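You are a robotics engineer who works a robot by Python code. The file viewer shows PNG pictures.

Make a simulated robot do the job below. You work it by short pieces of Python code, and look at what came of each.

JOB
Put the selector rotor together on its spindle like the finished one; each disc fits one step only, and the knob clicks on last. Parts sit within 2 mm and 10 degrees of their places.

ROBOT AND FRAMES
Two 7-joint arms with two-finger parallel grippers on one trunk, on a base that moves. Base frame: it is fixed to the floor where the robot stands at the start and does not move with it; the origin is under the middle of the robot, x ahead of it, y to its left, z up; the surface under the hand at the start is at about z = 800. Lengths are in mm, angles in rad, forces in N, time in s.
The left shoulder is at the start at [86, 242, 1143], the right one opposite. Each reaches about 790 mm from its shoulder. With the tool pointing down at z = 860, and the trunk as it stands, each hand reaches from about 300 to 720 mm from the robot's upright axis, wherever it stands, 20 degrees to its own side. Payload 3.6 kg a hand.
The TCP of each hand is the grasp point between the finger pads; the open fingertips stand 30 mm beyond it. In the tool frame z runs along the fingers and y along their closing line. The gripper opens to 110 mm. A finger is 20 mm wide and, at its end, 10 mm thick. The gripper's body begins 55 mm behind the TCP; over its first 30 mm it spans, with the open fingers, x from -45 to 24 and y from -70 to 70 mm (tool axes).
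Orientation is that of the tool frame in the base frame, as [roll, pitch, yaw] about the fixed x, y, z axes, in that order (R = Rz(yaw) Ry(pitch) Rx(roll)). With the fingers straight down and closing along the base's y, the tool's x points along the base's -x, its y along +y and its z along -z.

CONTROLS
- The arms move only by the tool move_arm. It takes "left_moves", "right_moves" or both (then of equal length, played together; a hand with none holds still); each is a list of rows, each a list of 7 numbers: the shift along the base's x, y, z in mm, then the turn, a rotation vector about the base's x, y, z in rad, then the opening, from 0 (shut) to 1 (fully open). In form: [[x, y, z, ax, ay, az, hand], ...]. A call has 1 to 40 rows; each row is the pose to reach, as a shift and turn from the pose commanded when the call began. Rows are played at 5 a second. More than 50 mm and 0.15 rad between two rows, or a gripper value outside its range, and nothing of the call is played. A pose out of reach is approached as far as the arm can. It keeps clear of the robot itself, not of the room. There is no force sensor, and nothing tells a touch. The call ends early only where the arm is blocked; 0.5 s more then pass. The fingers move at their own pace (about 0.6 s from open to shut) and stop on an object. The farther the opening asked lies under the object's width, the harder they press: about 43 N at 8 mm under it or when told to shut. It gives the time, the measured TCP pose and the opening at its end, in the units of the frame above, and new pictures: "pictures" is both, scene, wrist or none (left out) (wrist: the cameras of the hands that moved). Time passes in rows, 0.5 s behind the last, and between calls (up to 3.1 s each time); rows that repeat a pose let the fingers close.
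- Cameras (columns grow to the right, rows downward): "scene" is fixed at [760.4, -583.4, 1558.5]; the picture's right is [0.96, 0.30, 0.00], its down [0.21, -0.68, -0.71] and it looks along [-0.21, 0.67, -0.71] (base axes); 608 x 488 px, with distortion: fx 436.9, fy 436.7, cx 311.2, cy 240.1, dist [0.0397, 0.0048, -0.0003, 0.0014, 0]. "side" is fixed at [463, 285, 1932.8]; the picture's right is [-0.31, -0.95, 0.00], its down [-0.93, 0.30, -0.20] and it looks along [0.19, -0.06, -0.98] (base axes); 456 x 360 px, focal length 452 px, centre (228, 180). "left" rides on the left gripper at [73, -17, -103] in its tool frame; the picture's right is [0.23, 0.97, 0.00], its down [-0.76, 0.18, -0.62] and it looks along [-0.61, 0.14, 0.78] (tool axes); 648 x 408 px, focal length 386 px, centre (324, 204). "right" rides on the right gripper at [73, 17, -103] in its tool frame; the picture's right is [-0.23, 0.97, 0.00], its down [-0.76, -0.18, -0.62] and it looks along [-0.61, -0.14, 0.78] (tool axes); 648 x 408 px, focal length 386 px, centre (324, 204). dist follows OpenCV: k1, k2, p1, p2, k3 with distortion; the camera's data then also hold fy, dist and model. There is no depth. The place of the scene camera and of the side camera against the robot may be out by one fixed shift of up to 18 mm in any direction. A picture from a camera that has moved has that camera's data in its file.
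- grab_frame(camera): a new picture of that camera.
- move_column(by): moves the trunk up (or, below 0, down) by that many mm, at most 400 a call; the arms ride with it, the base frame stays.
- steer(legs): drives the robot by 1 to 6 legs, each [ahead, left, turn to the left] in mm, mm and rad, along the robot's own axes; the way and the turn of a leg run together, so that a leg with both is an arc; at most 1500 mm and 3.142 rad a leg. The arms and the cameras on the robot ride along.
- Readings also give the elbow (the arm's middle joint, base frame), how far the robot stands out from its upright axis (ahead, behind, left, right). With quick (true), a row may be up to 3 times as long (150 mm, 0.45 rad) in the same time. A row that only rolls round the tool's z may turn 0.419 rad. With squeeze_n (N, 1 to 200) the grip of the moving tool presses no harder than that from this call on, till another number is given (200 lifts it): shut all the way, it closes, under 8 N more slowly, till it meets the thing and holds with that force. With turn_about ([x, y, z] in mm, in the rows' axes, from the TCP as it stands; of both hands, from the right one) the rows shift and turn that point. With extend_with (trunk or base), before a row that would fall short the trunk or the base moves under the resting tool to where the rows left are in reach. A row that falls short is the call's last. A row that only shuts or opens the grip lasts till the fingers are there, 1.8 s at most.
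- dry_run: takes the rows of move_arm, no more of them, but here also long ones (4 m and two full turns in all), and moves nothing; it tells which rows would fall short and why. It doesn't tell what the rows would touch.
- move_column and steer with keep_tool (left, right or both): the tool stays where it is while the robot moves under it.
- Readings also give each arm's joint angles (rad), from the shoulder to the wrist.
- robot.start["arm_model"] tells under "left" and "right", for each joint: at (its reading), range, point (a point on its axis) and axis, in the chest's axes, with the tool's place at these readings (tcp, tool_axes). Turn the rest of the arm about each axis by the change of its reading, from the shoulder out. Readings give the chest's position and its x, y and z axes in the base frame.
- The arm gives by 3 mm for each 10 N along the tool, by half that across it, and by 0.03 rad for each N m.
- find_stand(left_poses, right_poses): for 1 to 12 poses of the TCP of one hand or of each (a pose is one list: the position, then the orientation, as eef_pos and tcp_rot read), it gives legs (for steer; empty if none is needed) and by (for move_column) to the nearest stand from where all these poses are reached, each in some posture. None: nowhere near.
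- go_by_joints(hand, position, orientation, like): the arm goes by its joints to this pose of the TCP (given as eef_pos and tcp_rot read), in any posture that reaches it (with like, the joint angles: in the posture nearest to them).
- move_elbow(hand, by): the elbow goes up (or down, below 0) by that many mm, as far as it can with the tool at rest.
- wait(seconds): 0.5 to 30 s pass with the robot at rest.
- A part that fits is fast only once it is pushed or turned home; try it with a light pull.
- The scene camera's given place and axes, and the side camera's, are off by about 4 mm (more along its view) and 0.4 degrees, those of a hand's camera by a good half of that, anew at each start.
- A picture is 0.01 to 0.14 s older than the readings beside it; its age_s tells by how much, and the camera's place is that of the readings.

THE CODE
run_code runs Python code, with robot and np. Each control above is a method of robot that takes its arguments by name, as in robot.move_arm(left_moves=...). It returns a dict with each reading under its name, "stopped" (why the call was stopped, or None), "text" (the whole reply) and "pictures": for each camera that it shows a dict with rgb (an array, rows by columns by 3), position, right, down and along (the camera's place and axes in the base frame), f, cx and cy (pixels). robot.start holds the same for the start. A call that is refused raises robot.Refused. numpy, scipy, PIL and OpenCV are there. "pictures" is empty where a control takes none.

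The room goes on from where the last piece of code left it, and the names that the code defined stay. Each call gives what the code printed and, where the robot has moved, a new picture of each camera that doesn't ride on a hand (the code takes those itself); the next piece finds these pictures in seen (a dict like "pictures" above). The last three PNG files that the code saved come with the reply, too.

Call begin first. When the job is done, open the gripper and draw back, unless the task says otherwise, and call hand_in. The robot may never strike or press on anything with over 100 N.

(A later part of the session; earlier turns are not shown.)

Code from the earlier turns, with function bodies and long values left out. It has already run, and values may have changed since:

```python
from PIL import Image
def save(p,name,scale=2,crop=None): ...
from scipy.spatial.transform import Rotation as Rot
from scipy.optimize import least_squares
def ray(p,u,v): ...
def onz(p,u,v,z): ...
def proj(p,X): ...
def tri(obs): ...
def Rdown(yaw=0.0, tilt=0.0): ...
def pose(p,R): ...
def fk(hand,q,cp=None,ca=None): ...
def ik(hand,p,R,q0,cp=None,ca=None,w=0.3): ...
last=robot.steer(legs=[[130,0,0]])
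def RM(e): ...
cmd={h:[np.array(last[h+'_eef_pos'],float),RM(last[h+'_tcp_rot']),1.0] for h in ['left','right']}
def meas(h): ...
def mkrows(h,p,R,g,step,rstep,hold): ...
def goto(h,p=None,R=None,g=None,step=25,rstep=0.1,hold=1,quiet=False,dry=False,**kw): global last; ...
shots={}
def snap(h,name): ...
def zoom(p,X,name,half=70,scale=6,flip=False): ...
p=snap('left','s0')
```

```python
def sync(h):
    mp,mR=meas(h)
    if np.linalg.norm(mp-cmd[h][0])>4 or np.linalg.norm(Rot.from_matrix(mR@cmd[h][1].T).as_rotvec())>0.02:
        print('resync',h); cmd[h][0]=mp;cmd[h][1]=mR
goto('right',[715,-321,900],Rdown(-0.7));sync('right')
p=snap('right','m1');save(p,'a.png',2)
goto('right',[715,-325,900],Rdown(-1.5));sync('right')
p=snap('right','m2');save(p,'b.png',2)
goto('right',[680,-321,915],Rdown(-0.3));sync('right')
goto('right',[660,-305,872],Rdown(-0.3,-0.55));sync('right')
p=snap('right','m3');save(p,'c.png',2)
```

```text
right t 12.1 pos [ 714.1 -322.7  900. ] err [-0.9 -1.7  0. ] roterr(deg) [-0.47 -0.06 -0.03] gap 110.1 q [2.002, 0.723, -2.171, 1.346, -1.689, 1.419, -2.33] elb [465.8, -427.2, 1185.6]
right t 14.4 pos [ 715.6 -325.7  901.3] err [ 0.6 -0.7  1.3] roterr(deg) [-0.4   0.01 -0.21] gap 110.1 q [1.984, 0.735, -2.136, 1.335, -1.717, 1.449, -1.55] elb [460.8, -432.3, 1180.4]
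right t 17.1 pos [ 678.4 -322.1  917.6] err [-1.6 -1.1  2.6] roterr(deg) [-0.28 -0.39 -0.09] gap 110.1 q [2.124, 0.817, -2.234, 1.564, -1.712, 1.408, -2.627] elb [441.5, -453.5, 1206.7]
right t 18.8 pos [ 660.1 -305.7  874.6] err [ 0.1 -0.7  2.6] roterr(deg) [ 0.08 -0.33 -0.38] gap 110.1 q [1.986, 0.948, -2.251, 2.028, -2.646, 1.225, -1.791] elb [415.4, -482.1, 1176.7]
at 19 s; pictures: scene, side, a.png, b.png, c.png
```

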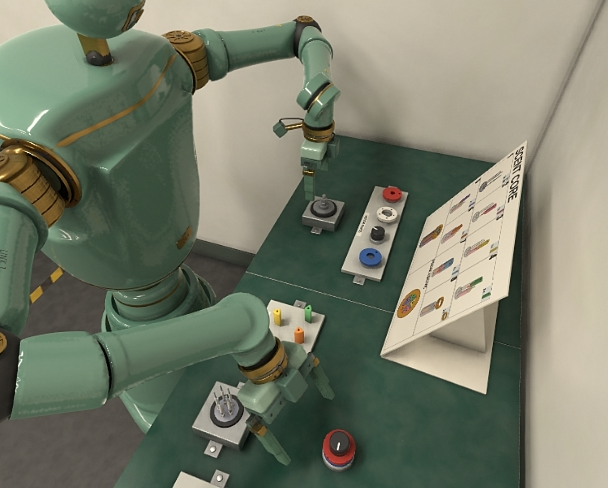

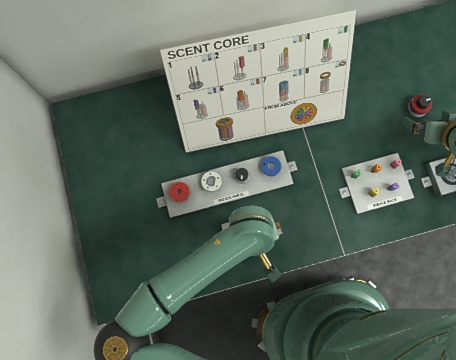

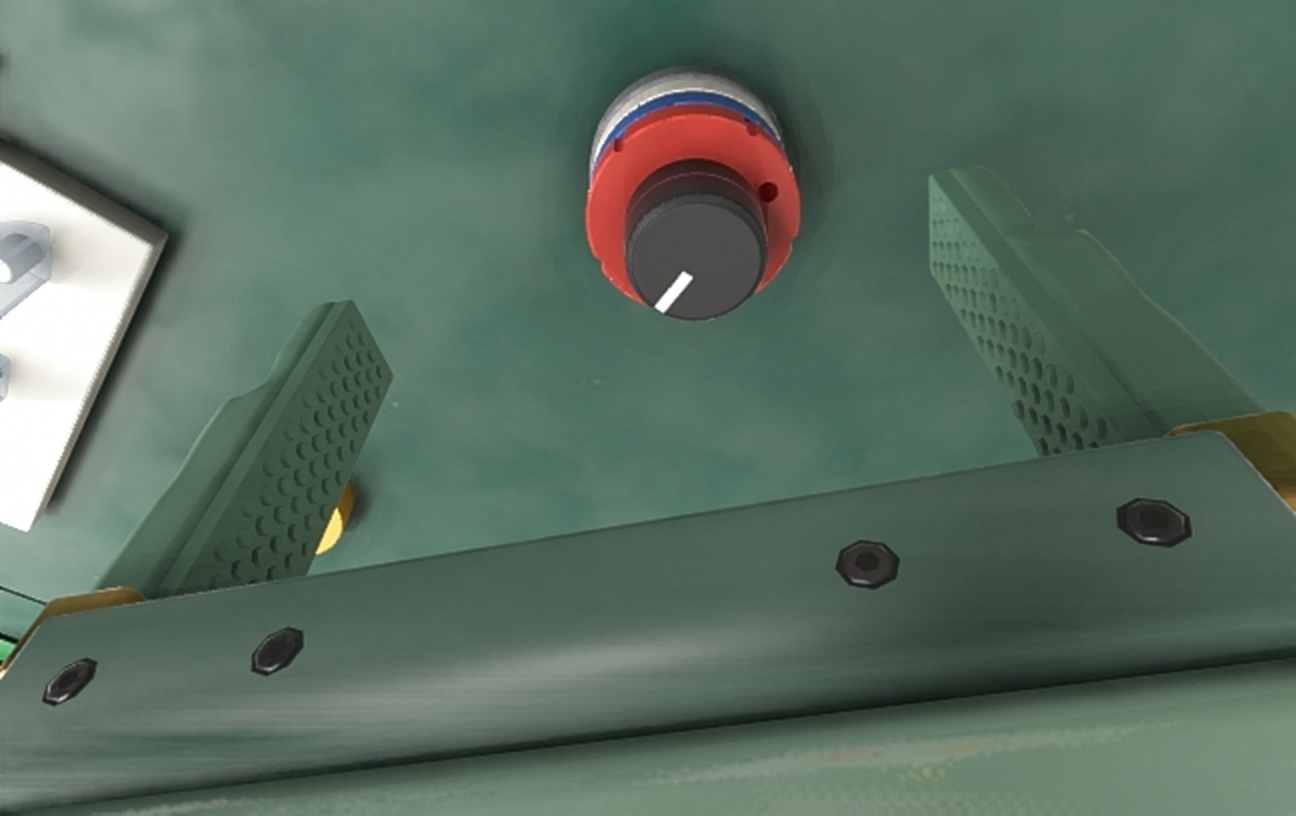

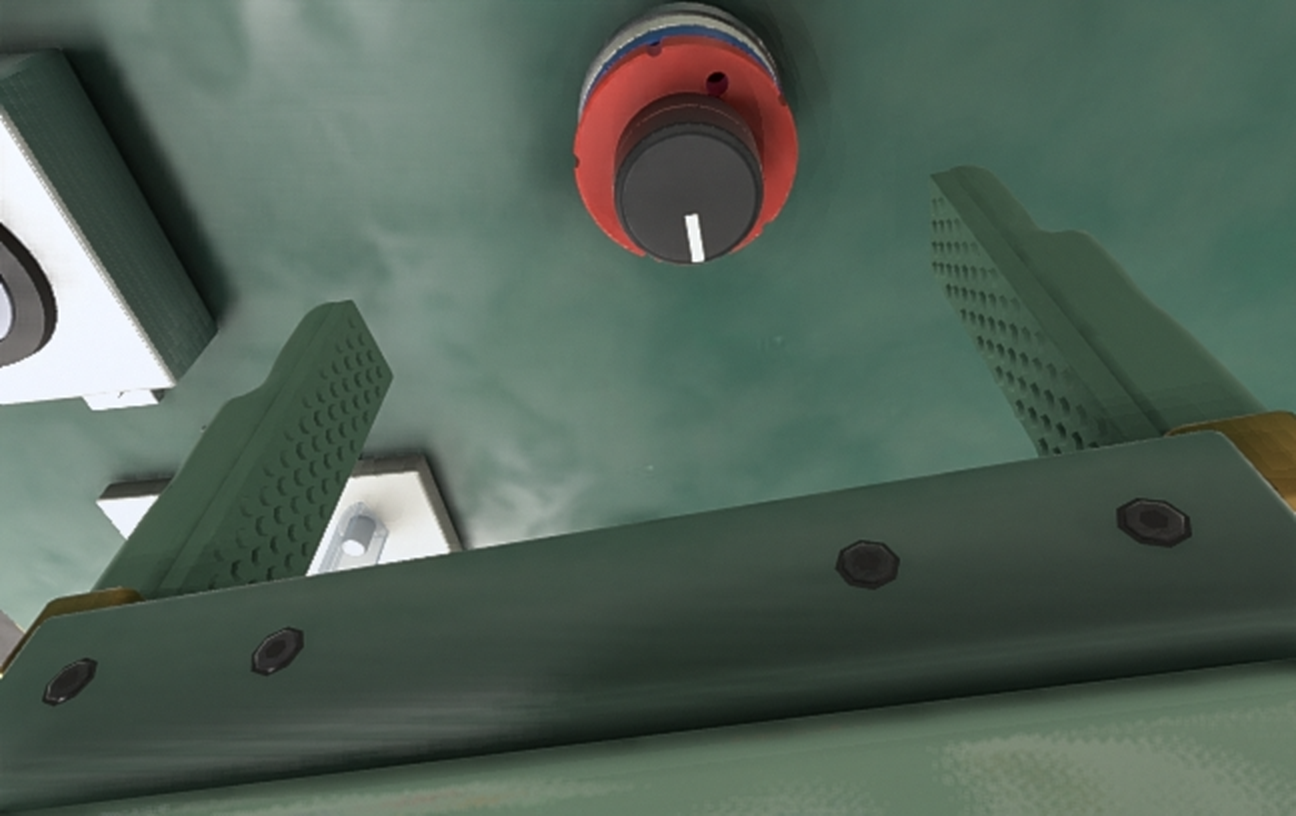

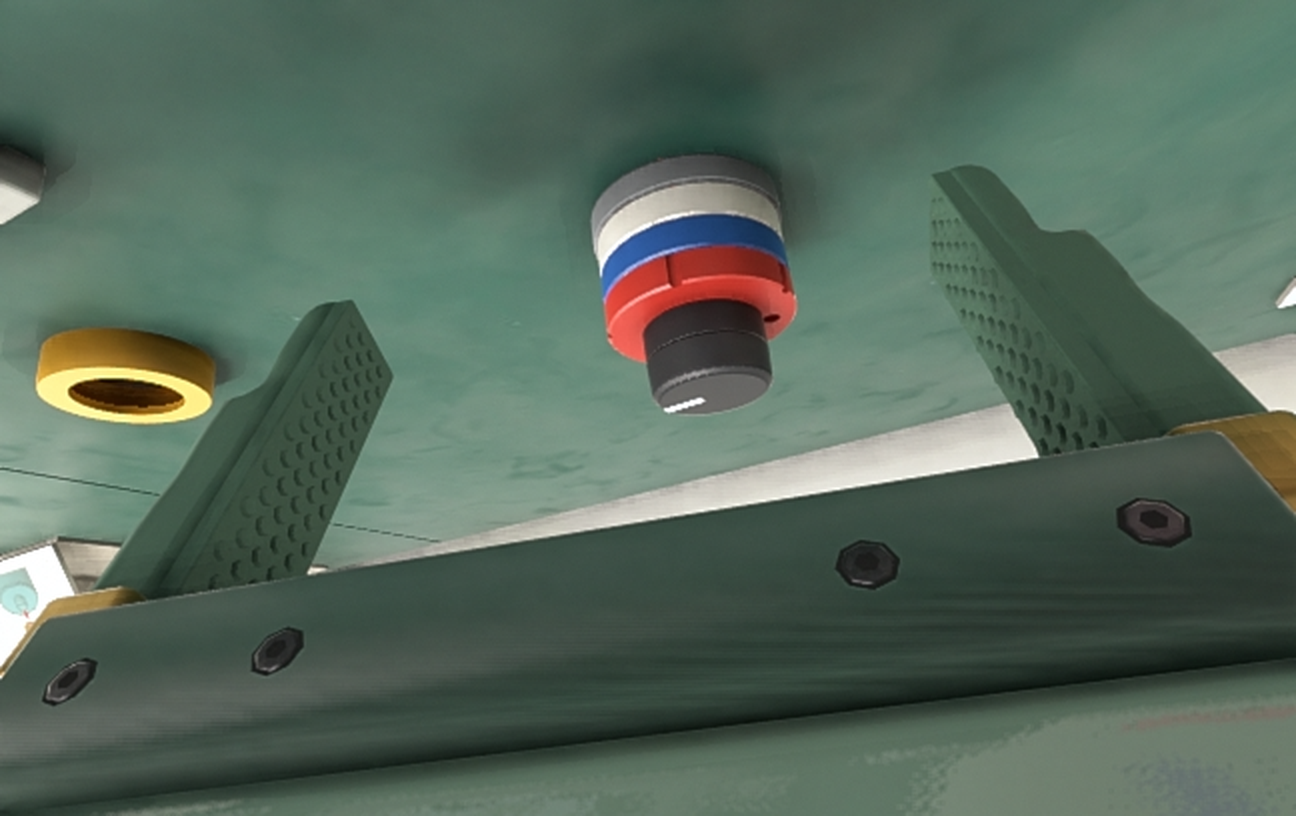

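```python
print(shots['m3']['position'])
goto('right',[660,-305,960],Rdown(-0.3,-0.3));sync('right')
goto('right',[620,-250,1050],Rdown(-0.3));sync('right')
save(shots['m3'],'a.png',8,(280,70,415,215))
save(shots['m1'],'b.png',8,(280,25,415,170))
save(shots['m2'],'c.png',8,(280,0,415,145))
```

```text
[ 554.5 -255.1  922.7]
right t 20.2 pos [ 660.8 -308.   963. ] err [ 0.8 -3.   3. ] roterr(deg) [ 0.16 -0.35  0.04] gap 110.1 q [2.215, 0.956, -2.176, 1.916, -2.084, 1.379, -2.274] elb [402.0, -485.0, 1221.2]
resync right
right t 21.7 pos [ 619.2 -251.5 1048.1] err [-0.8 -1.5 -1.9] roterr(deg) [-0.09  0.03 -0.09] gap 110.1 q [2.354, 0.826, -2.079, 1.833, -1.728, 1.726, -2.492] elb [412.6, -455.8, 1264.8]
at 22 s; pictures: scene, side, a.png, b.png, c.png
```

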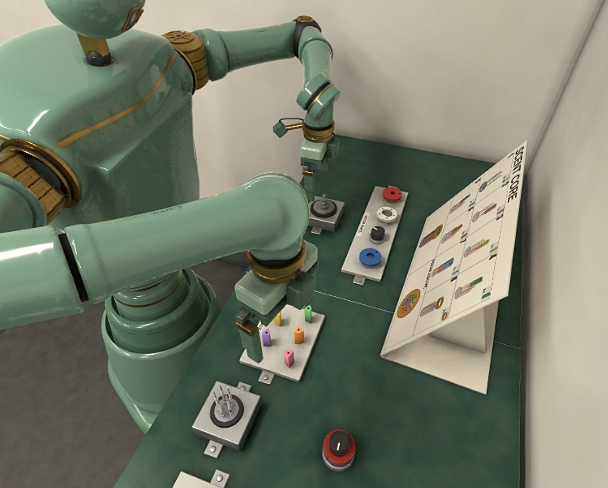

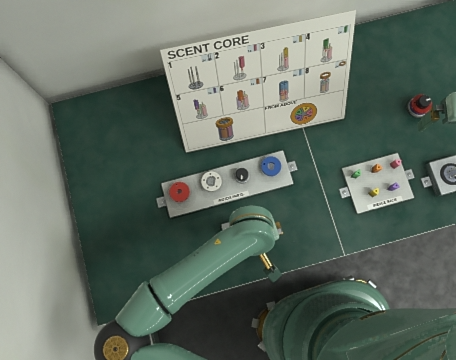

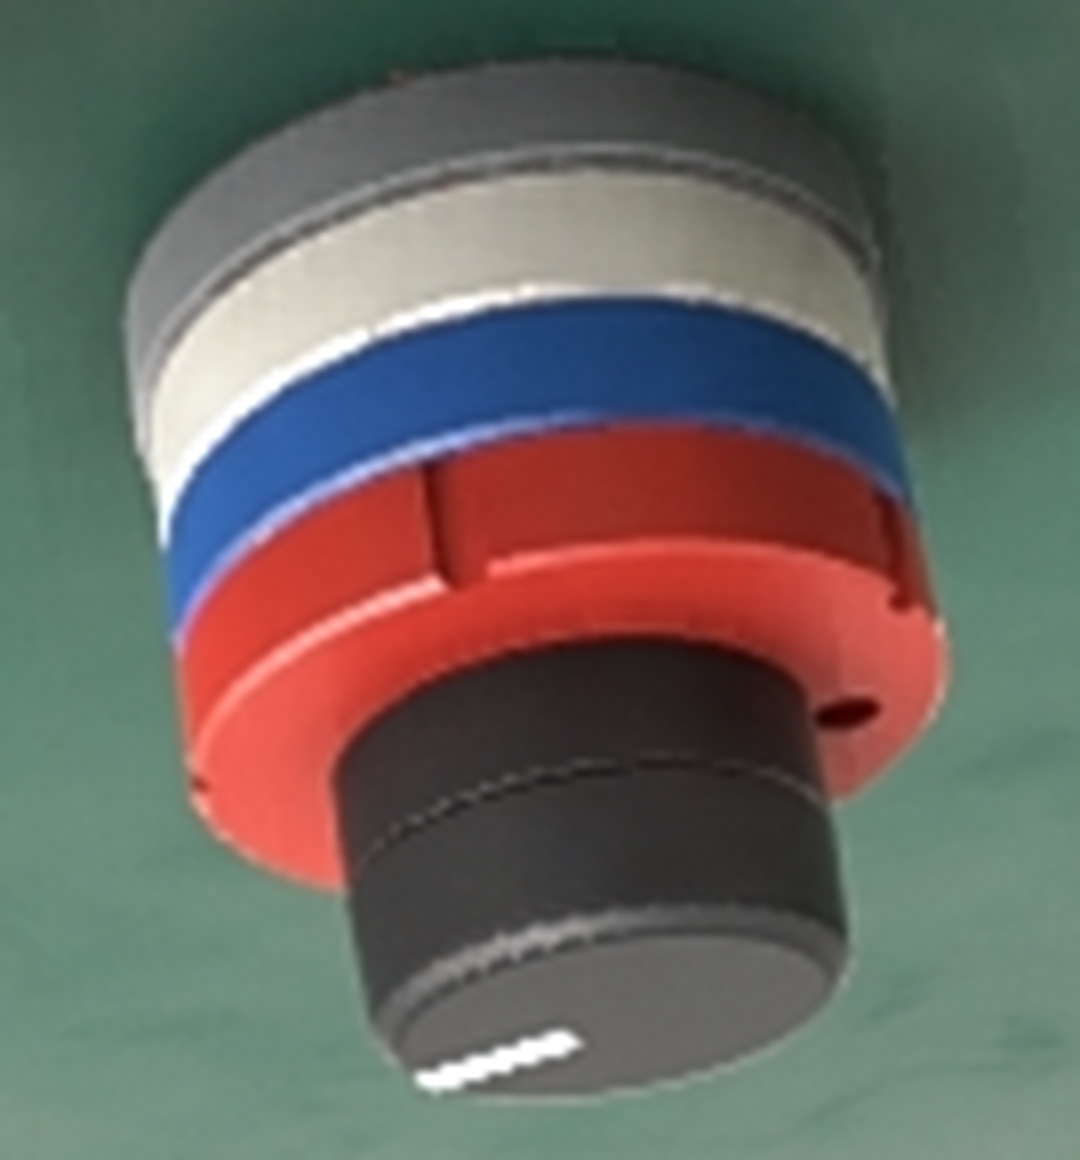

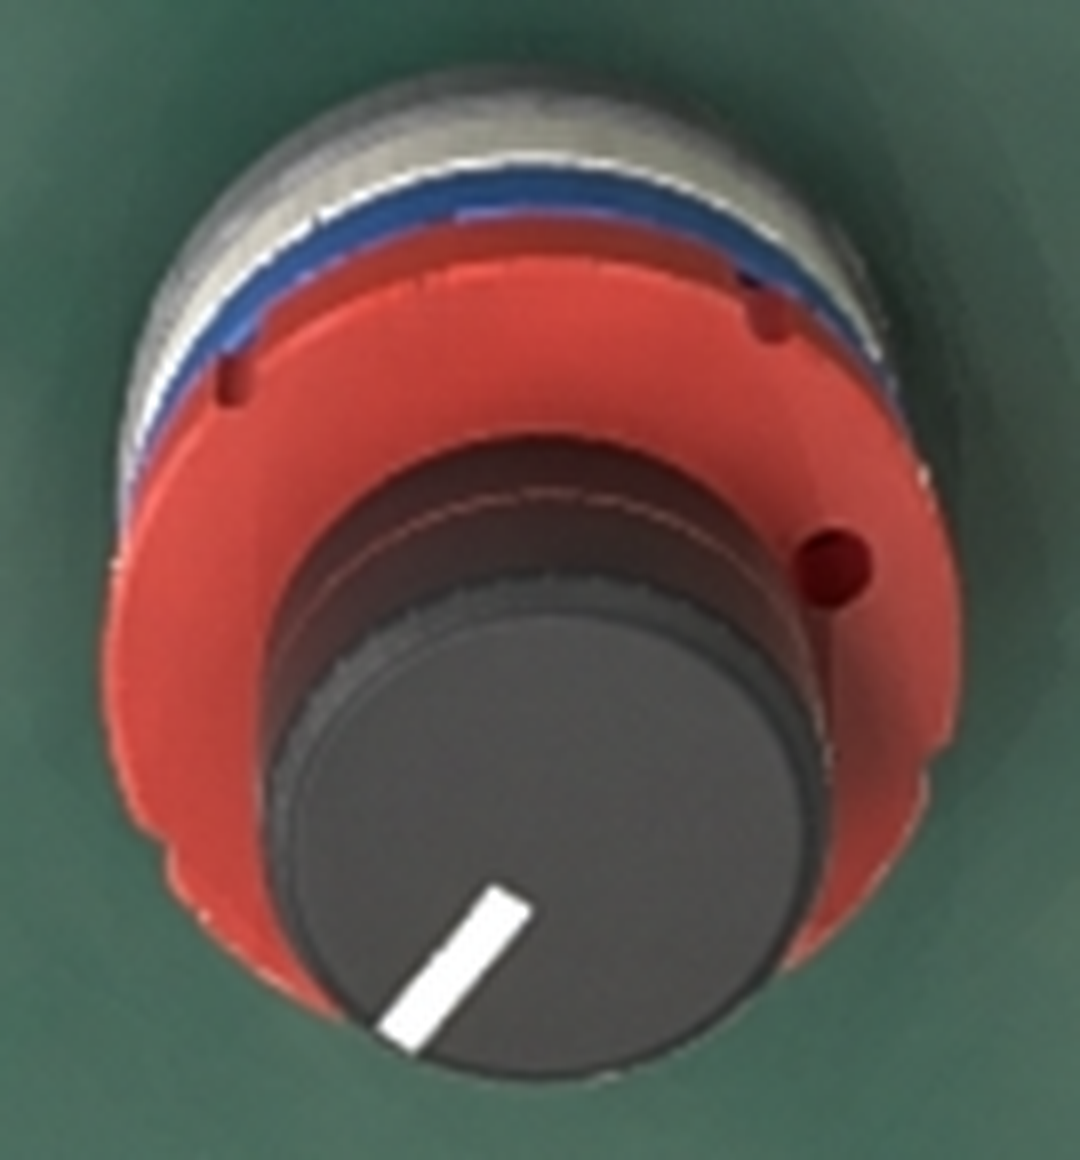

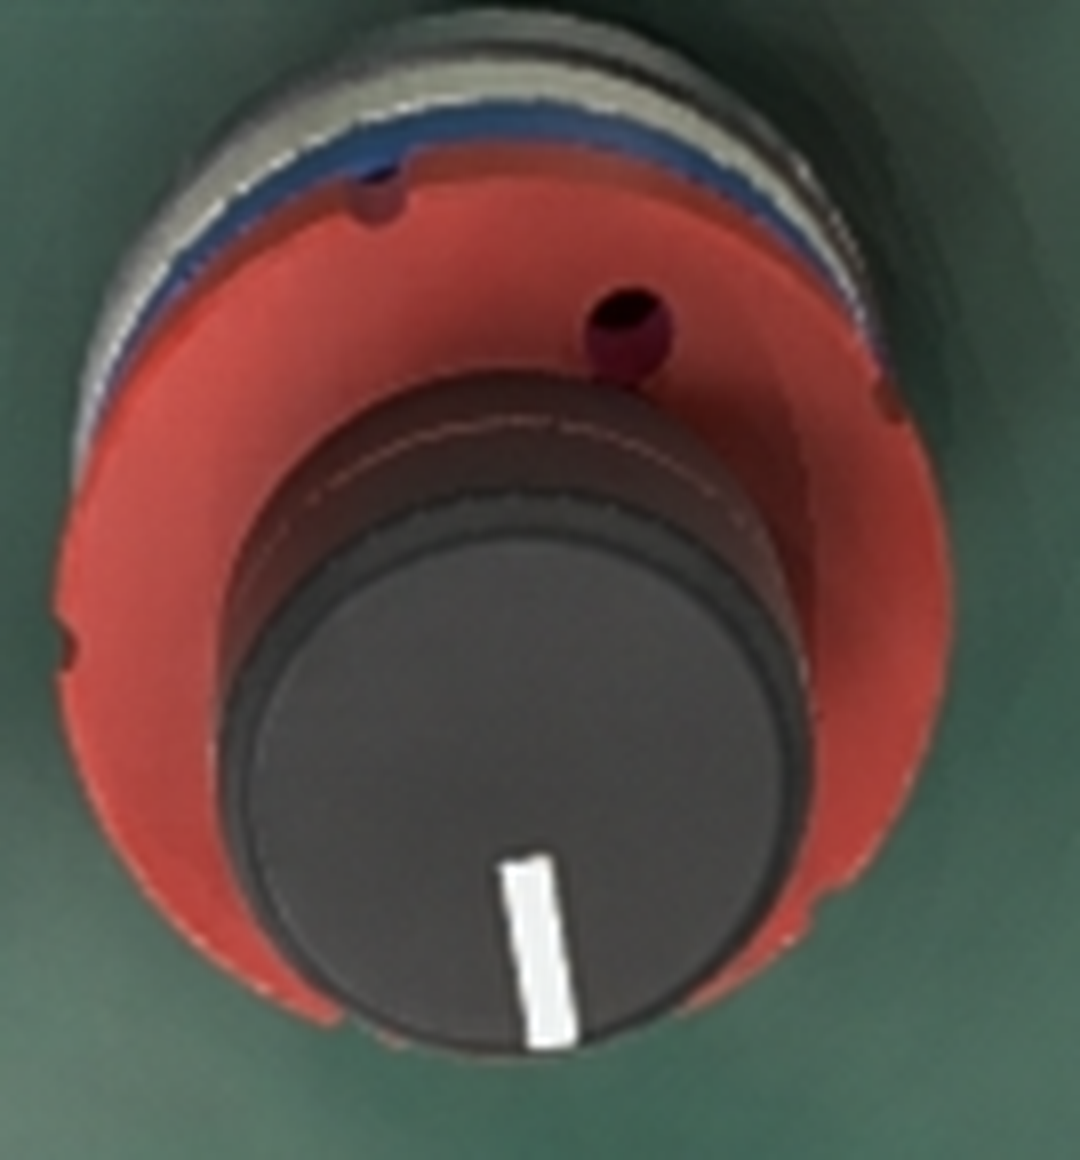

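```python
def C(n,o,x,y,s=8): return (shots[n],o[0]+x/s-0.5,o[1]+y/s-0.5)
o0=(245,70);o1=(280,25);o2=(280,0);o3=(280,70)
pin=tri([C('m0',o0,424,789),C('m1',o1,512,896),C('m2',o2,525,857),C('m3',o3,574,1039)]);print(pin)
pout=tri([C('m0',o0,265,826),C('m1',o1,397,1041),C('m2',o2,553,1047),C('m3',o3,420,1085)]);print(pout)
dot=tri([C('m0',o0,733,684),C('m1',o1,833,568),C('m2',o2,629,334),C('m3',o3,846,714)]);print(dot)
def circ_fit(P):
    P=np.array(P)[:,:2];A=np.c_[2*P,np.ones(len(P))];s=np.linalg.lstsq(A,(P**2).sum(1),rcond=None)[0]
    return s[:2],np.sqrt(s[2]+s[0]**2+s[1]**2)
z=dot[0][2]
c,r_=circ_fit([onz(*C('m1',o1,*q),z) for q in [(103,670),(540,260),(962,640),(200,910),(860,900),(300,335)]]);print(c,r_)
ang=lambda v:np.degrees(np.arctan2(v[1],v[0]))
print('dot',ang(dot[0][:2]-c),np.linalg.norm(dot[0][:2]-c),'pointer',ang(pout[0]-pin[0]))
ck,rk=circ_fit([onz(*C('m1',o1,*q),pin[0][2]-2) for q in [(262,830),(540,575),(830,820),(540,1080)]]);print(ck,rk)
def height_on_cyl(p,u,v,c,r):
    o,d=ray(p,u,v);a=d[:2]@d[:2];b=2*d[:2]@(o[:2]-c);cc=(o[:2]-c)@(o[:2]-c)-r*r
    t=(-b-np.sqrt(b*b-4*a*cc))/2/a
    return (o+t*d)[2]
for nm,q,rr in [('table',(540,60),r_+1.5),('flange top',(545,148),r_+1.5),('white bot',(548,172),r_),('white top',(560,292),r_),('blue top',(570,420),r_),('red top',(580,548),r_),('knob bot',(585,638),rk),('knob mid',(595,765),rk),('knob sh',(605,922),rk)]:
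    print(nm,height_on_cyl(*C('m3',o3,*q),c,rr))
```

```text
(array([ 725.51, -322.68,  854.44]), [1.8, 0.34, 2.46, 0.74])
(array([ 725.82, -333.74,  854.34]), [1.83, 0.05, 2.44, 0.87])
(array([ 734.29, -303.59,  834.8 ]), [1.63, 0.34, 2.43, 0.86])
[ 725.16 -319.8 ] 24.53952181833094
dot 60.60745733311559 18.601172124505343 pointer -88.40003416547498
[ 725.36 -320.06] 15.072322848556704
table 801.6617609801546
flange top 808.0673738746359
white bot 808.7004846269567
white top 817.2470590071401
blue top 826.037709220159
red top 834.530246412984
knob bot 835.3608806791646
knob mid 843.8131509374987
knob sh 853.8635787129364
at 22 s; pictures: none, as the robot has not moved
```

```python
def mount(p):
    Rc=np.stack([p['right'],p['down'],p['along']],1)
    return p['R'].T@(np.array(p['position'])-p['tcp']),p['R'].T@Rc
for n in ['s0','m0','m1','m2','m3']:
    t,Rc=mount(shots[n]);print(n,t,Rot.from_matrix(Rc).as_rotvec()*57.3)
MT={'left':mount(shots['s0']),'right':mount(shots['m0'])}
def lookpose(h,X,R,dist,uv=(324,125)):
    t,Rc=MT[h];d=np.array([(uv[0]-324)/386.5,(uv[1]-204)/386.5,1]);d/=np.linalg.norm(d)
    return np.array(X)-R@(t+Rc@d*dist)
SP=np.array([540,222,850.])
for i,yaw in enumerate([0.8,0,-0.8,-1.6,-2.4,-3.1]):
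    print(lookpose('left',SP,Rdown(yaw),200))
ims=[]
for i,yaw in enumerate([0.8,-0.1,-0.9,-1.7,-2.5,-3.2]):
    R=Rdown(yaw);P=lookpose('left',SP,R,205)
    goto('left',P,R,rstep=0.14,hold=3);sync('left')
    p=snap('left',f's{i+1}')
    ims.append(p['rgb'][:260,150:500])
Image.fromarray(np.vstack([np.hstack(ims[:3]),np.hstack(ims[3:])])).resize((1575,780),Image.BICUBIC).save('a.png')
```

```text
s0 [  73.89  -17.5  -102.12] [-32.53 -25.67  73.72]
m0 [  73.34   15.74 -103.93] [-27.57 -34.56  98.82]
m1 [  71.73   17.57 -101.63] [-27.35 -34.54  98.84]
m2 [  73.     17.13 -101.92] [-27.28 -34.62  98.6 ]
m3 [  73.23   16.5  -101.94] [-27.43 -34.49  98.76]
[532.54 209.35 926.19]
[525.73 218.53 926.19]
[527.57 229.82 926.19]
[536.95 236.37 926.19]
[548.18 234.2  926.19]
[554.12 226.06 926.19]
left t 23.6 pos [532.  206.  931.4] err [ 0.62 -1.4   0.76] roterr(deg) [0.43 0.03 0.21] gap 109.9 q [1.77, 0.927, -1.688, 2.225, 2.073, -1.794, 2.665] elb [427.0, 474.2, 1146.5]
left t 25.7 pos [524.6 218.  930.1] err [ 1.39 -1.67 -0.54] roterr(deg) [-0.1  -0.1   0.02] gap 109.9 q [1.67, 0.984, -1.578, 2.26, 2.079, -1.868, 1.773] elb [410.0, 484.2, 1128.4]
left t 27.6 pos [526.1 230.9 928.4] err [-0.53 -1.53 -2.24] roterr(deg) [-0.19  0.33  0.25] gap 109.9 q [1.581, 1.018, -1.475, 2.25, 2.1, -1.934, 0.958] elb [401.9, 490.8, 1118.4]
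left t 29.5 pos [538.4 238.3 930. ] err [ 0.23 -0.55 -0.64] roterr(deg) [-0.   -0.03  0.14] gap 109.9 q [1.464, 1.011, -1.337, 2.206, 2.117, -2.026, 0.15] elb [399.7, 490.7, 1103.3]
left t 31.4 pos [551.4 233.2 929.6] err [ 0.59 -1.86 -1.04] roterr(deg) [0.05 0.18 0.25] gap 109.9 q [1.388, 0.962, -1.234, 2.15, 2.149, -2.121, -0.625] elb [406.9, 480.6, 1086.9]
left t 33.3 pos [557.6 223.1 929.3] err [ 0.92 -1.92 -1.34] roterr(deg) [ 0.03  0.11 -0.15] gap 109.9 q [1.297, 0.897, -1.121, 2.131, 2.175, -2.236, -1.255] elb [414.4, 467.2, 1063.4]
at 33 s; pictures: scene, side, a.png
```

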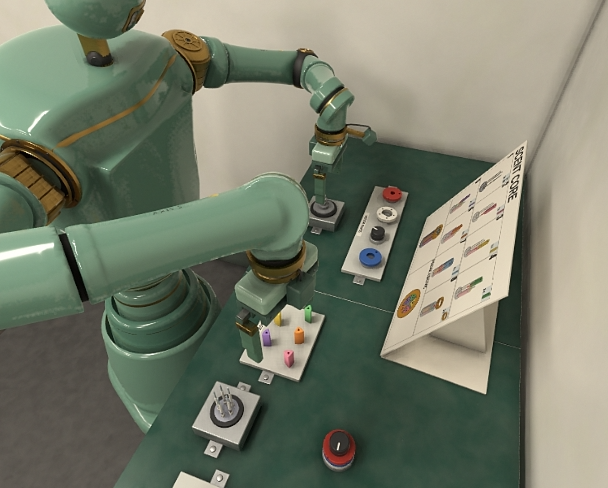

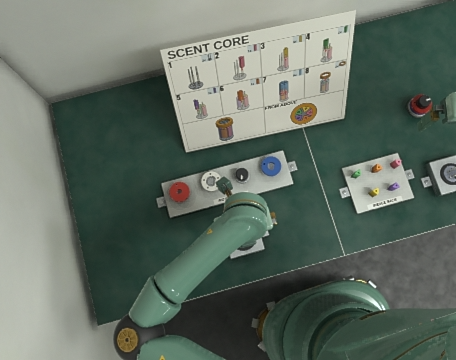

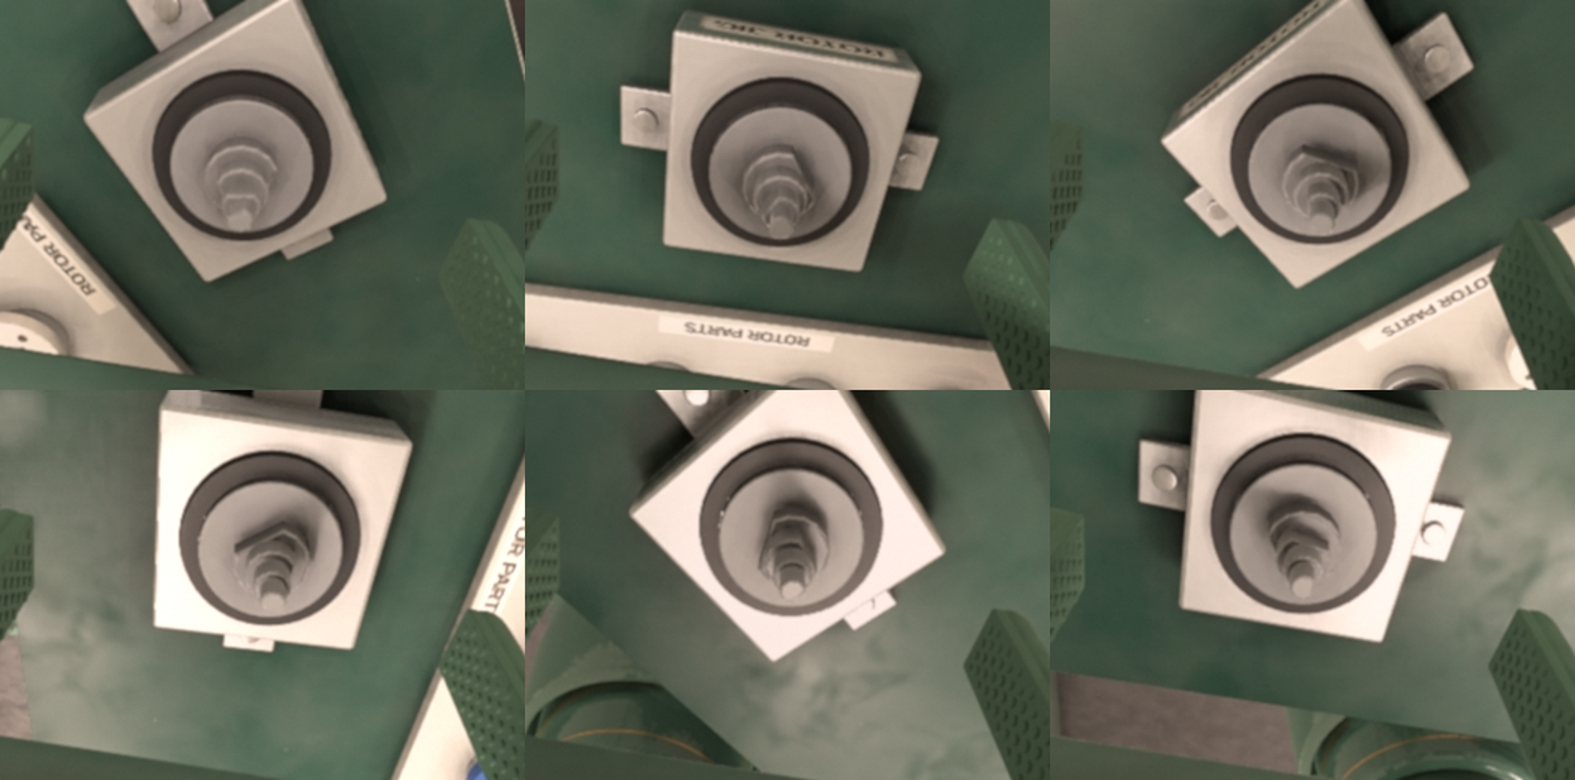

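```python
from scipy.ndimage import map_coordinates,gaussian_filter
def gray(p,ch=None):
    a=np.asarray(p['rgb']).astype(float)
    if ch is None: return a.mean(2)
    return a@np.array(ch)
def circle_pts(c,z,r,th): return np.c_[c[0]+r*np.cos(th),c[1]+r*np.sin(th),np.full(len(th),z)]
def edges(p,P3,P3out,sign,win=5,ch=None,minc=4,img=None):
    # sign=+1: brighter outside
    G=gaussian_filter(gray(p,ch) if img is None else img,0.6)
    uv=proj(p,P3);uo=proj(p,P3out)
    t=np.gradient(uv,axis=0);n=np.c_[t[:,1],-t[:,0]];n/=np.linalg.norm(n,axis=1)[:,None]+1e-9
    n*=np.sign(((uo-uv)*n).sum(1))[:,None]
    s=np.arange(-win,win+0.01,0.1);out=[]
    for a,b in zip(uv,n):
        q=a+s[:,None]*b
        if q.min()<1 or q[:,0].max()>G.shape[1]-2 or q[:,1].max()>G.shape[0]-2: continue
        v=map_coordinates(G,[q[:,1],q[:,0]],order=3,prefilter=True) if False else map_coordinates(G,[q[:,1],q[:,0]],order=1)
        g=np.gradient(gaussian_filter(v,5),s);g=np.abs(g) if sign==0 else g*sign
        i=np.argmax(g)
        if 3<i<len(s)-4 and g[i]>minc: out.append(q[i])
    return np.array(out).reshape(-1,2)
def cedges(p,c,z,r,sign,th=None,**k):
    if th is None: th=np.linspace(0,2*np.pi,90,endpoint=False)
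    return edges(p,circle_pts(c,z,r,th),circle_pts(c,z,r+0.5,th),sign,**k)
def onz_many(p,uv,z):
    d=((uv[:,0]-p['cx'])/p['f'])[:,None]*np.array(p['right'])+((uv[:,1]-p['cy'])/p['f'])[:,None]*np.array(p['down'])+np.array(p['along'])
    o=np.array(p['position']);return o+d*((z-o[2])/d[:,2])[:,None]
# rough initial
tops={'s1':(241,216),'s2':(781-525,225),'s3':(1321-1050,217),'s4':(272,598-390),'s5':(791-525,588-390),'s6':(1301-1050,579-390)}
print(tri([(shots[k],150+v[0]/1.5,v[1]/1.5) for k,v in tops.items()]))
fl={'s1':(242,162),'s2':(780-525,170),'s3':(1321-1050,165),'s4':(270,545-390),'s5':(791-525,532-390),'s6':(1302-1050,529-390)}
X,e=tri([(shots[k],150+v[0]/1.5,v[1]/1.5) for k,v in fl.items()]);print(X,e)
from PIL import ImageDraw
def overlay(p,curves,center,half=70,scale=5,pts=None,enh=None):
    u,v=proj(p,center)[0];u=int(round(u))-half;v=int(round(v))-half
    a=np.asarray(p['rgb']).astype(float)
    if enh: a=np.clip((a-enh[0])/(enh[1]-enh[0])*255,0,255)
    im=Image.fromarray(a.astype(np.uint8)).crop((u,v,u+2*half,v+2*half)).resize((2*half*scale,2*half*scale),Image.BICUBIC)
    d=ImageDraw.Draw(im)
    for cv in curves:
        q=(proj(p,cv)-[u,v]+0.5)*scale
        for a_ in q: d.point(tuple(a_),fill=(0,255,0))
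    if pts is not None:
        for a_ in (np.array(pts)-[u,v]+0.5)*scale: d.ellipse([a_[0]-1,a_[1]-1,a_[0]+1,a_[1]+1],fill=(255,0,0))
    return im
def sheet(ims,name,cols=3):
    w,h=ims[0].size;rows=(len(ims)+cols-1)//cols;S_=Image.new('RGB',(w*cols,h*rows))
    for i,im in enumerate(ims): S_.paste(im,(w*(i%cols),h*(i//cols)))
    S_.save(name)
TH=np.linspace(0,2*np.pi,240)
ims=[]
for k in fl:
    e=cedges(shots[k],X,X[2],26,-1,win=7)
    print(k,len(e),circ_fit(onz_many(shots[k],e,X[2])))
    ims.append(overlay(shots[k],[circle_pts(X,X[2],26,TH)],X,65,4,e))
sheet(ims,'a.png')
```

```text
(array([544.55, 221.6 , 866.06]), [2.45, 2.5, 2.37, 2.2, 2.63, 2.84])
[544.87 221.61 825.05] [2.77, 2.61, 2.34, 2.59, 3.07, 2.56]
s1 81 (array([548.68, 222.58]), np.float64(27.151148627152327))
s2 73 (array([548.75, 220.69]), np.float64(26.74037119162658))
s3 71 (array([546.64, 217.64]), np.float64(26.85423540202286))
s4 82 (array([542.74, 218.72]), np.float64(27.29852350803426))
s5 90 (array([541.18, 221.3 ]), np.float64(26.790019539064602))
s6 90 (array([541.8 , 223.07]), np.float64(27.166338533539946))
at 33 s; pictures: a.png
```

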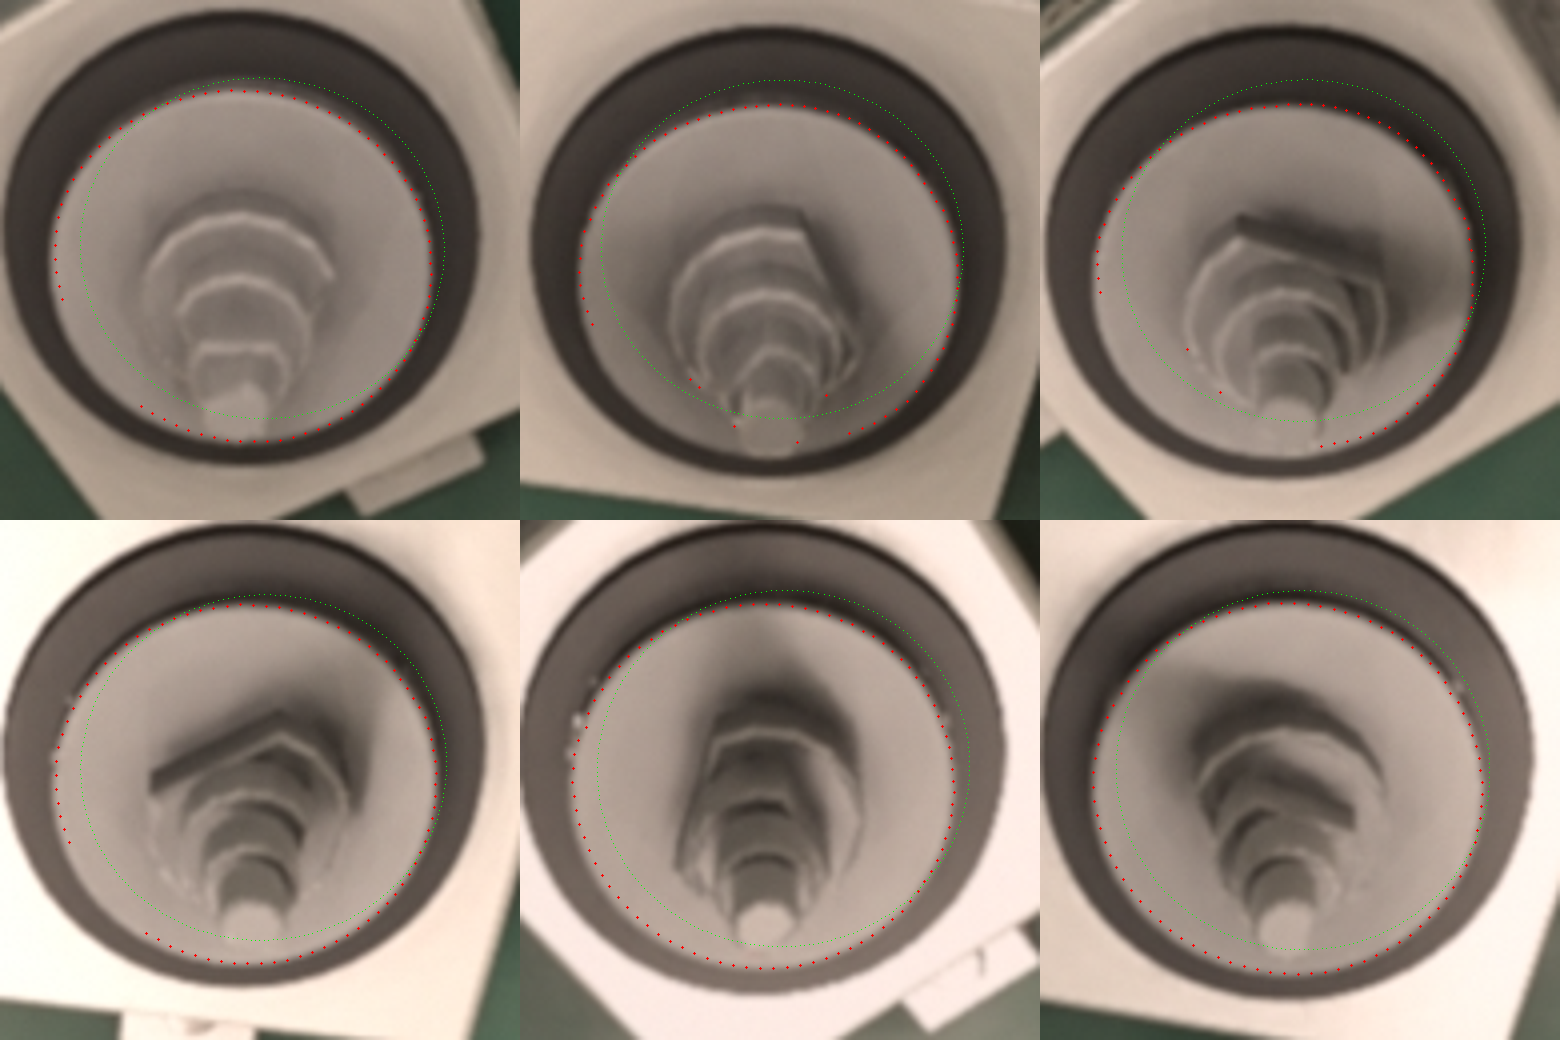

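```python
def lowest(h,P,R,gap=110):
    pts=np.array([[x,y,30] for x in(-10,10) for y in(-gap/2-10,gap/2+10)]+[[x,y,-55] for x in(-45,24) for y in (-70,70)]+[[95,-17,-90],[95,17,-90],[73,0,-80]])
    W=P+pts@R.T
    return W[:,2].min(),W[:,0].max()
SP=np.array([545,221,845.])
views=[(-3.0,0.42,185,(324,125)),(-1.6,0.42,185,(324,125)),(-1.6,-0.4,225,(324,160)),(-0.8,0,330,(324,100)),(0,-0.4,225,(324,160)),(0,0.42,185,(324,125)),(0,0,260,(230,110)),(0,0,260,(400,150))]
for yaw,tilt,dist,uv in views:
    R=Rdown(yaw,tilt);P=lookpose('left',SP,R,dist,uv);q,e=ik('left',P,R,np.array([1.6,1,-1.5,2.2,2.1,-1.9,1.86+yaw]))
    print(P,lowest('left',P,R),q,round(e,1),fk('left',q)[2][3])
```

```text
[526.3  220.25 905.48] (np.float64(874.0071136212517), np.float64(578.2432795992245)) [ 1.44  1.03 -1.54  2.5   1.48 -1.92 -0.9 ] 0.0 [ 394.2   493.12 1091.36]
[542.56 202.44 905.48] (np.float64(874.0071136212517), np.float64(612.5184839297956)) [ 1.8   0.62 -1.86  2.09  2.18 -2.17  0.64] 0.0 [ 486.4   400.06 1151.12]
[537.12 294.6  910.3 ] (np.float64(878.7745780125032), np.float64(608.3603143868086)) [ 1.43  1.35 -1.42  2.09  2.16 -1.43 -0.53] 0.0 [ 308.55  539.61 1120.74]
[ 498.26  250.57 1045.68] (np.float64(1015.6812333670293), np.float64(579.8243874644603)) [ 1.97  1.11 -1.47  2.31  2.58 -2.13  1.16] 0.0 [ 376.06  508.13 1185.62]
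[471.66 210.97 910.3 ] (np.float64(878.7745780125032), np.float64(492.55368693019267)) [ 2.08  0.88 -2.21  2.51  1.5  -1.46  2.14] 37.9 [ 427.68  466.6  1199.62]
[563.62 219.11 905.48] (np.float64(874.0071136212517), np.float64(627.134841987057)) [ 1.61  0.78 -1.59  1.74  2.52 -2.11  1.7 ] 0.0 [ 456.47  439.51 1112.41]
[501.87 272.11 972.63] (np.float64(942.6317127610369), np.float64(546.8675551428627)) [ 1.71  1.2  -1.46  2.34  2.27 -2.    1.8 ] 0.0 [ 356.33  521.62 1144.07]
[504.08 160.16 962.62] (np.float64(932.6239456583567), np.float64(549.0776324542204)) [ 1.75  0.8  -1.55  2.3   2.21 -1.93  2.12] 0.0 [ 454.18  445.25 1148.11]
at 33 s; pictures: none, as the robot has not moved
```

```python
views=[(-3.0,0.38,197,(324,125)),(-1.6,0.42,197,(324,125)),(-1.6,-0.3,230,(324,160)),(-0.8,0,330,(324,100)),(0,0,260,(230,110)),(0,0,260,(400,150)),(0,0.42,197,(324,125))]
ims=[]
for i,(yaw,tilt,dist,uv) in enumerate(views):
    R=Rdown(yaw,tilt);P=lookpose('left',SP,R,dist,uv)
    goto('left',P,R,rstep=0.14,hold=3);sync('left')
    p=snap('left',f's{i+7}')
    ims.append(overlay(p,[],[545,221,835],65,4))
sheet(ims,'a.png',4)
```

```text
left t 34.8 pos [528.6 220.  917.8] err [-0.87 -1.97 -0.27] roterr(deg) [0.03 0.   0.04] gap 109.9 q [1.143, 0.984, -1.143, 2.487, 1.663, -2.166, -0.915] elb [381.6, 485.9, 1044.4]
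left t 37.7 pos [540.  202.2 917.3] err [-1.32 -0.75 -0.1 ] roterr(deg) [-0.   -0.03  0.07] gap 109.9 q [1.709, 0.641, -1.723, 2.107, 2.274, -2.353, 0.752] elb [481.1, 405.8, 1133.2]
left t 39.6 pos [536.4 291.9 919.7] err [-0.02  0.45 -0.89] roterr(deg) [ 0.11 -0.04 -0.08] gap 109.9 q [1.218, 1.292, -1.127, 2.131, 2.122, -1.646, -0.319] elb [316.1, 530.8, 1104.9]
left t 41.8 pos [ 495.6  250.9 1045.9] err [-2.66  0.33  0.22] roterr(deg) [-0.06 -0.1   0.02] gap 109.9 q [1.857, 1.108, -1.349, 2.325, 2.599, -2.203, 1.223] elb [379.2, 507.2, 1172.3]
left t 43.6 pos [500.7 270.8 971.4] err [-1.17 -1.31 -1.23] roterr(deg) [ 0.03 -0.11  0.15] gap 109.9 q [1.731, 1.199, -1.496, 2.349, 2.25, -1.974, 1.801] elb [355.1, 520.8, 1147.8]
left t 45.4 pos [502.1 158.7 961.5] err [-1.98 -1.46 -1.12] roterr(deg) [ 0.03 -0.23  0.03] gap 109.9 q [1.752, 0.798, -1.55, 2.307, 2.206, -1.934, 2.136] elb [451.6, 444.3, 1149.8]
left t 46.9 pos [564.2 219.7 920.1] err [1.05 1.85 2.7 ] roterr(deg) [-0.08 -0.    0.07] gap 109.9 q [1.67, 0.785, -1.625, 1.759, 2.56, -2.105, 1.705] elb [456.8, 440.6, 1124.6]
at 47 s; pictures: scene, side
```

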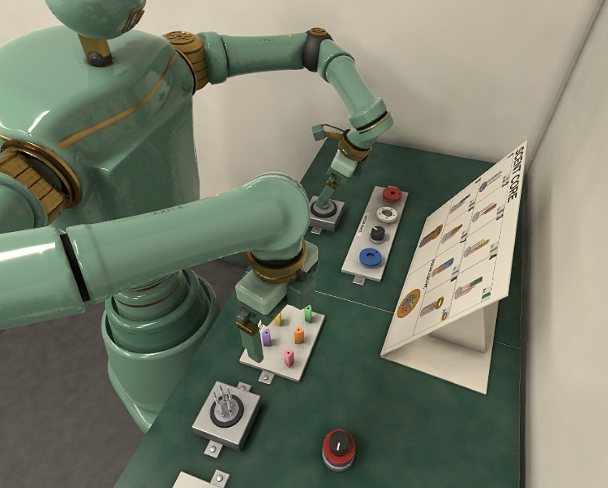

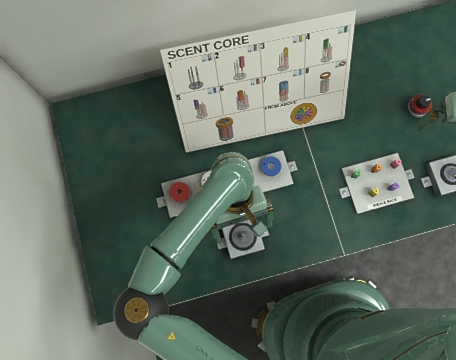

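View /workdir/runs/start0/a.png

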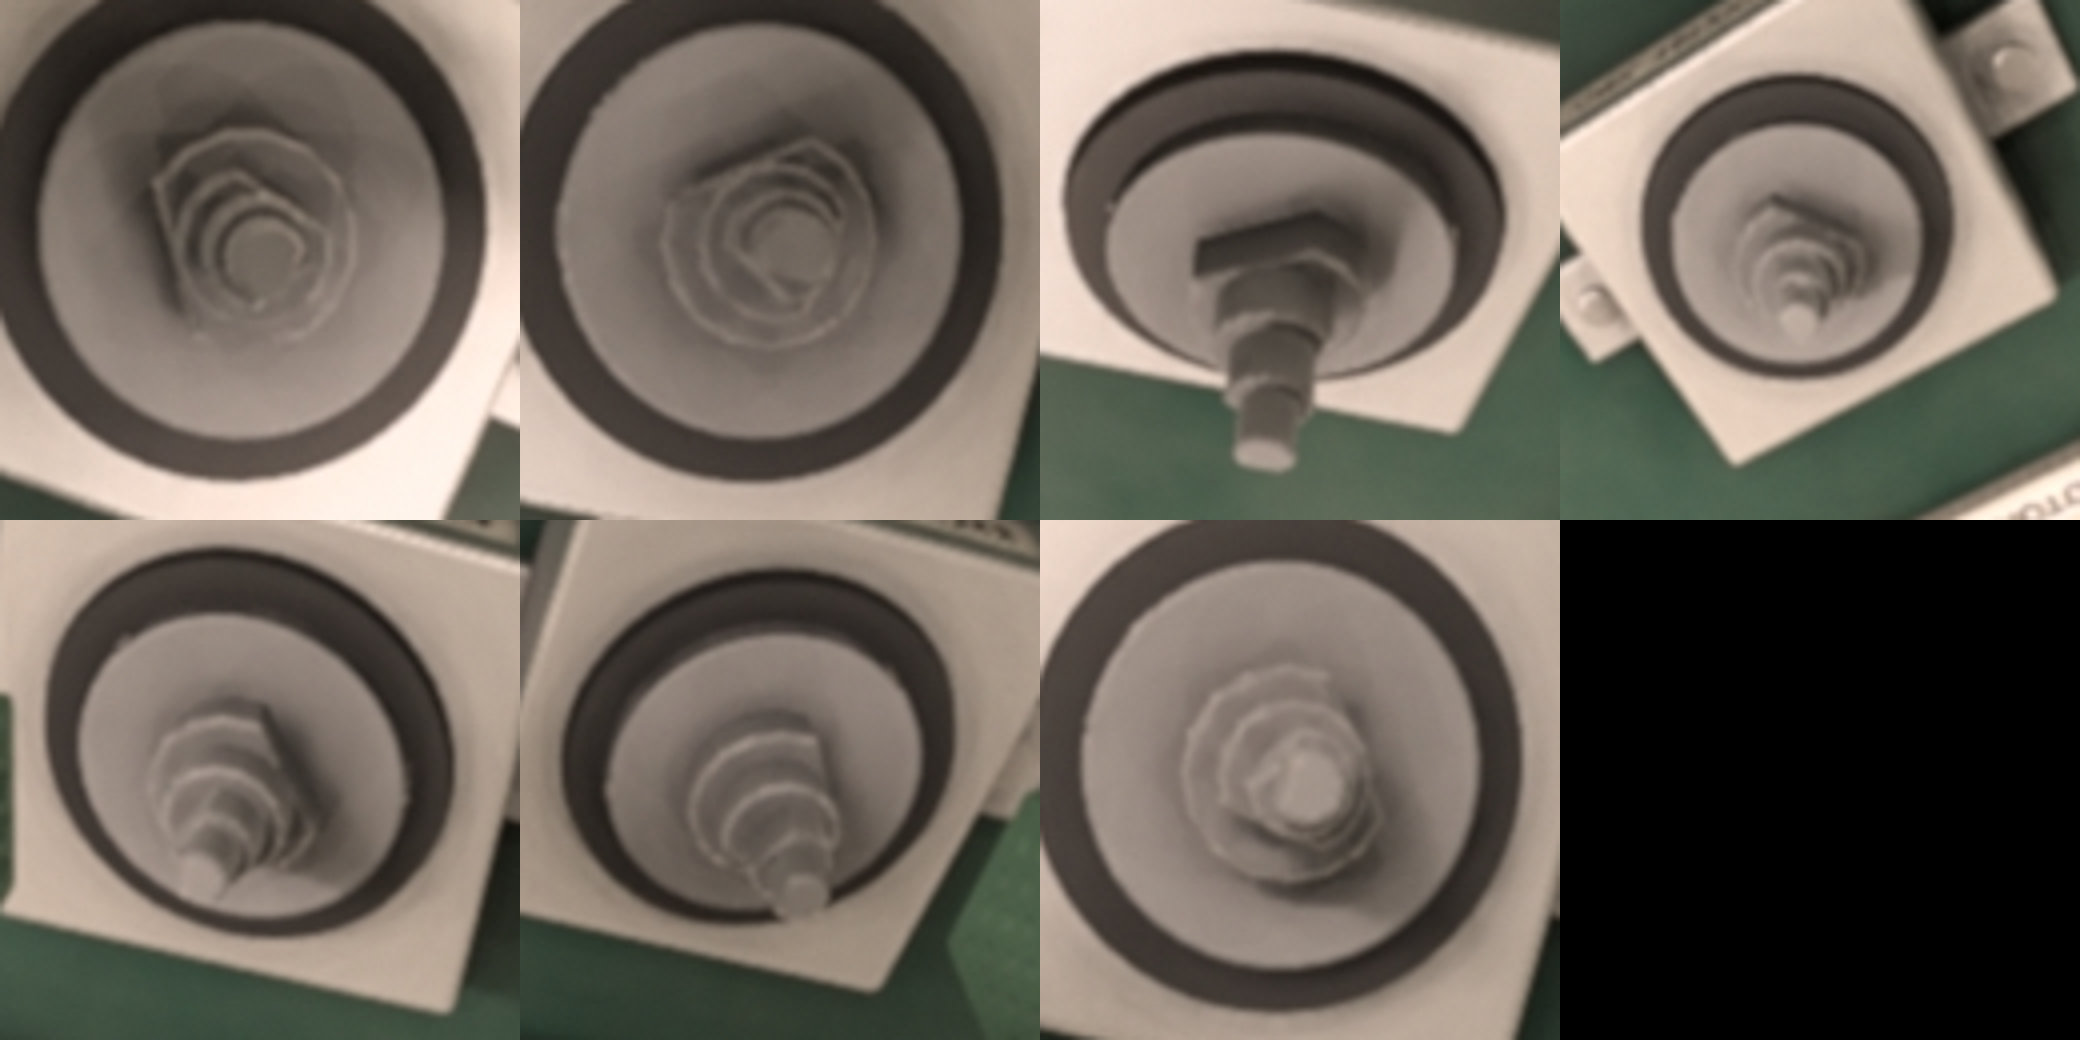

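```python
SK=[f's{i}' for i in range(14)]
FE={}
def robust_circ(P,it=4,tol=0.5):
    m=np.ones(len(P),bool)
    for i in range(it):
        c,r=circ_fit(P[m]);d=np.abs(np.linalg.norm(P[:,:2]-c,axis=1)-r);m=d<max(tol,2.0*np.median(d))
    return c,r,m
for k in SK:
    p=shots[k];c=np.array([545,221.]);r_=26.3;z=832
    for it,w in enumerate([9,6,3,2]):
        e=cedges(p,c,z,r_,-1,win=w);c,r_,m=robust_circ(onz_many(p,e,z))
    FE[k]=e[m];print(k,m.sum(),c,round(r_,2))
def corr(p,m,d=None):
    Rc=np.stack([p['right'],p['down'],p['along']],1)
    U,_,Vt=np.linalg.svd(Rc);Rc=U@Vt
    pos=np.array(p['position'])+Rc@m[:3];R2=Rc@Rot.from_rotvec(np.array(m[3:6])/200).as_matrix()
    if d is not None:
        pos=pos+d[:3];R2=Rot.from_rotvec(np.array(d[3:6])/200).as_matrix()@R2
    q=dict(p);q['position']=pos;q['right'],q['down'],q['along']=R2.T
    return q
def res(x):
    out=[]
    for k in SK:
        q=corr(shots[k],x[:6]);P=onz_many(q,FE[k],x[8]);out.append((np.linalg.norm(P[:,:2]-x[6:8],axis=1)-x[9])/np.sqrt(len(P))*2)
    out.append(x[:3]/3*0.2);out.append(x[3:6]/1.0*0.2)
    return np.concatenate(out)
s=least_squares(res,np.r_[np.zeros(6),545,221,832,26]);print(s.x)
for k in SK:
    q=corr(shots[k],s.x[:6]);c,r_=circ_fit(onz_many(q,FE[k],s.x[8]));print(k,c-s.x[6:8],round(r_,2))
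```

```text
s0 90 [546.72 218.31] 26.55
s1 90 [547.19 219.88] 26.49
s2 90 [546.95 219.89] 26.76
s3 90 [544.38 218.19] 26.67
s4 90 [542.04 221.64] 26.59
s5 89 [542.72 223.72] 26.11
s6 90 [544.49 223.68] 26.45
s7 90 [546.82 224.15] 26.62
s8 90 [542.31 223.65] 26.56
s9 78 [542.03 216.2 ] 26.63
s10 90 [541.27 217.2 ] 26.45
s11 90 [546.34 217.55] 26.63
s12 84 [547.12 218.58] 26.55
s13 90 [544.44 218.44] 26.5
[ -1.32   1.64  -3.21  -1.65   4.03  -0.1  545.31 221.59 839.65  26.15]
s0 [ 0.22 -0.36] 26.15
s1 [-1.11 -0.69] 26.09
s2 [0.56 1.26] 26.37
s3 [ 0.39 -0.61] 26.29
s4 [-0.43  0.98] 26.21
s5 [0.02 0.73] 25.72
s6 [ 0.22 -0.69] 26.05
s7 [ 0.29 -0.18] 26.16
s8 [-0.56  0.14] 26.11
s9 [-0.12 -0.85] 26.18
s10 [-0.7  -0.29] 26.24
s11 [0.1  0.75] 26.18
s12 [0.27 0.23] 26.4
s13 [ 0.94 -0.5 ] 26.04
at 47 s; pictures: none, as the robot has not moved
```

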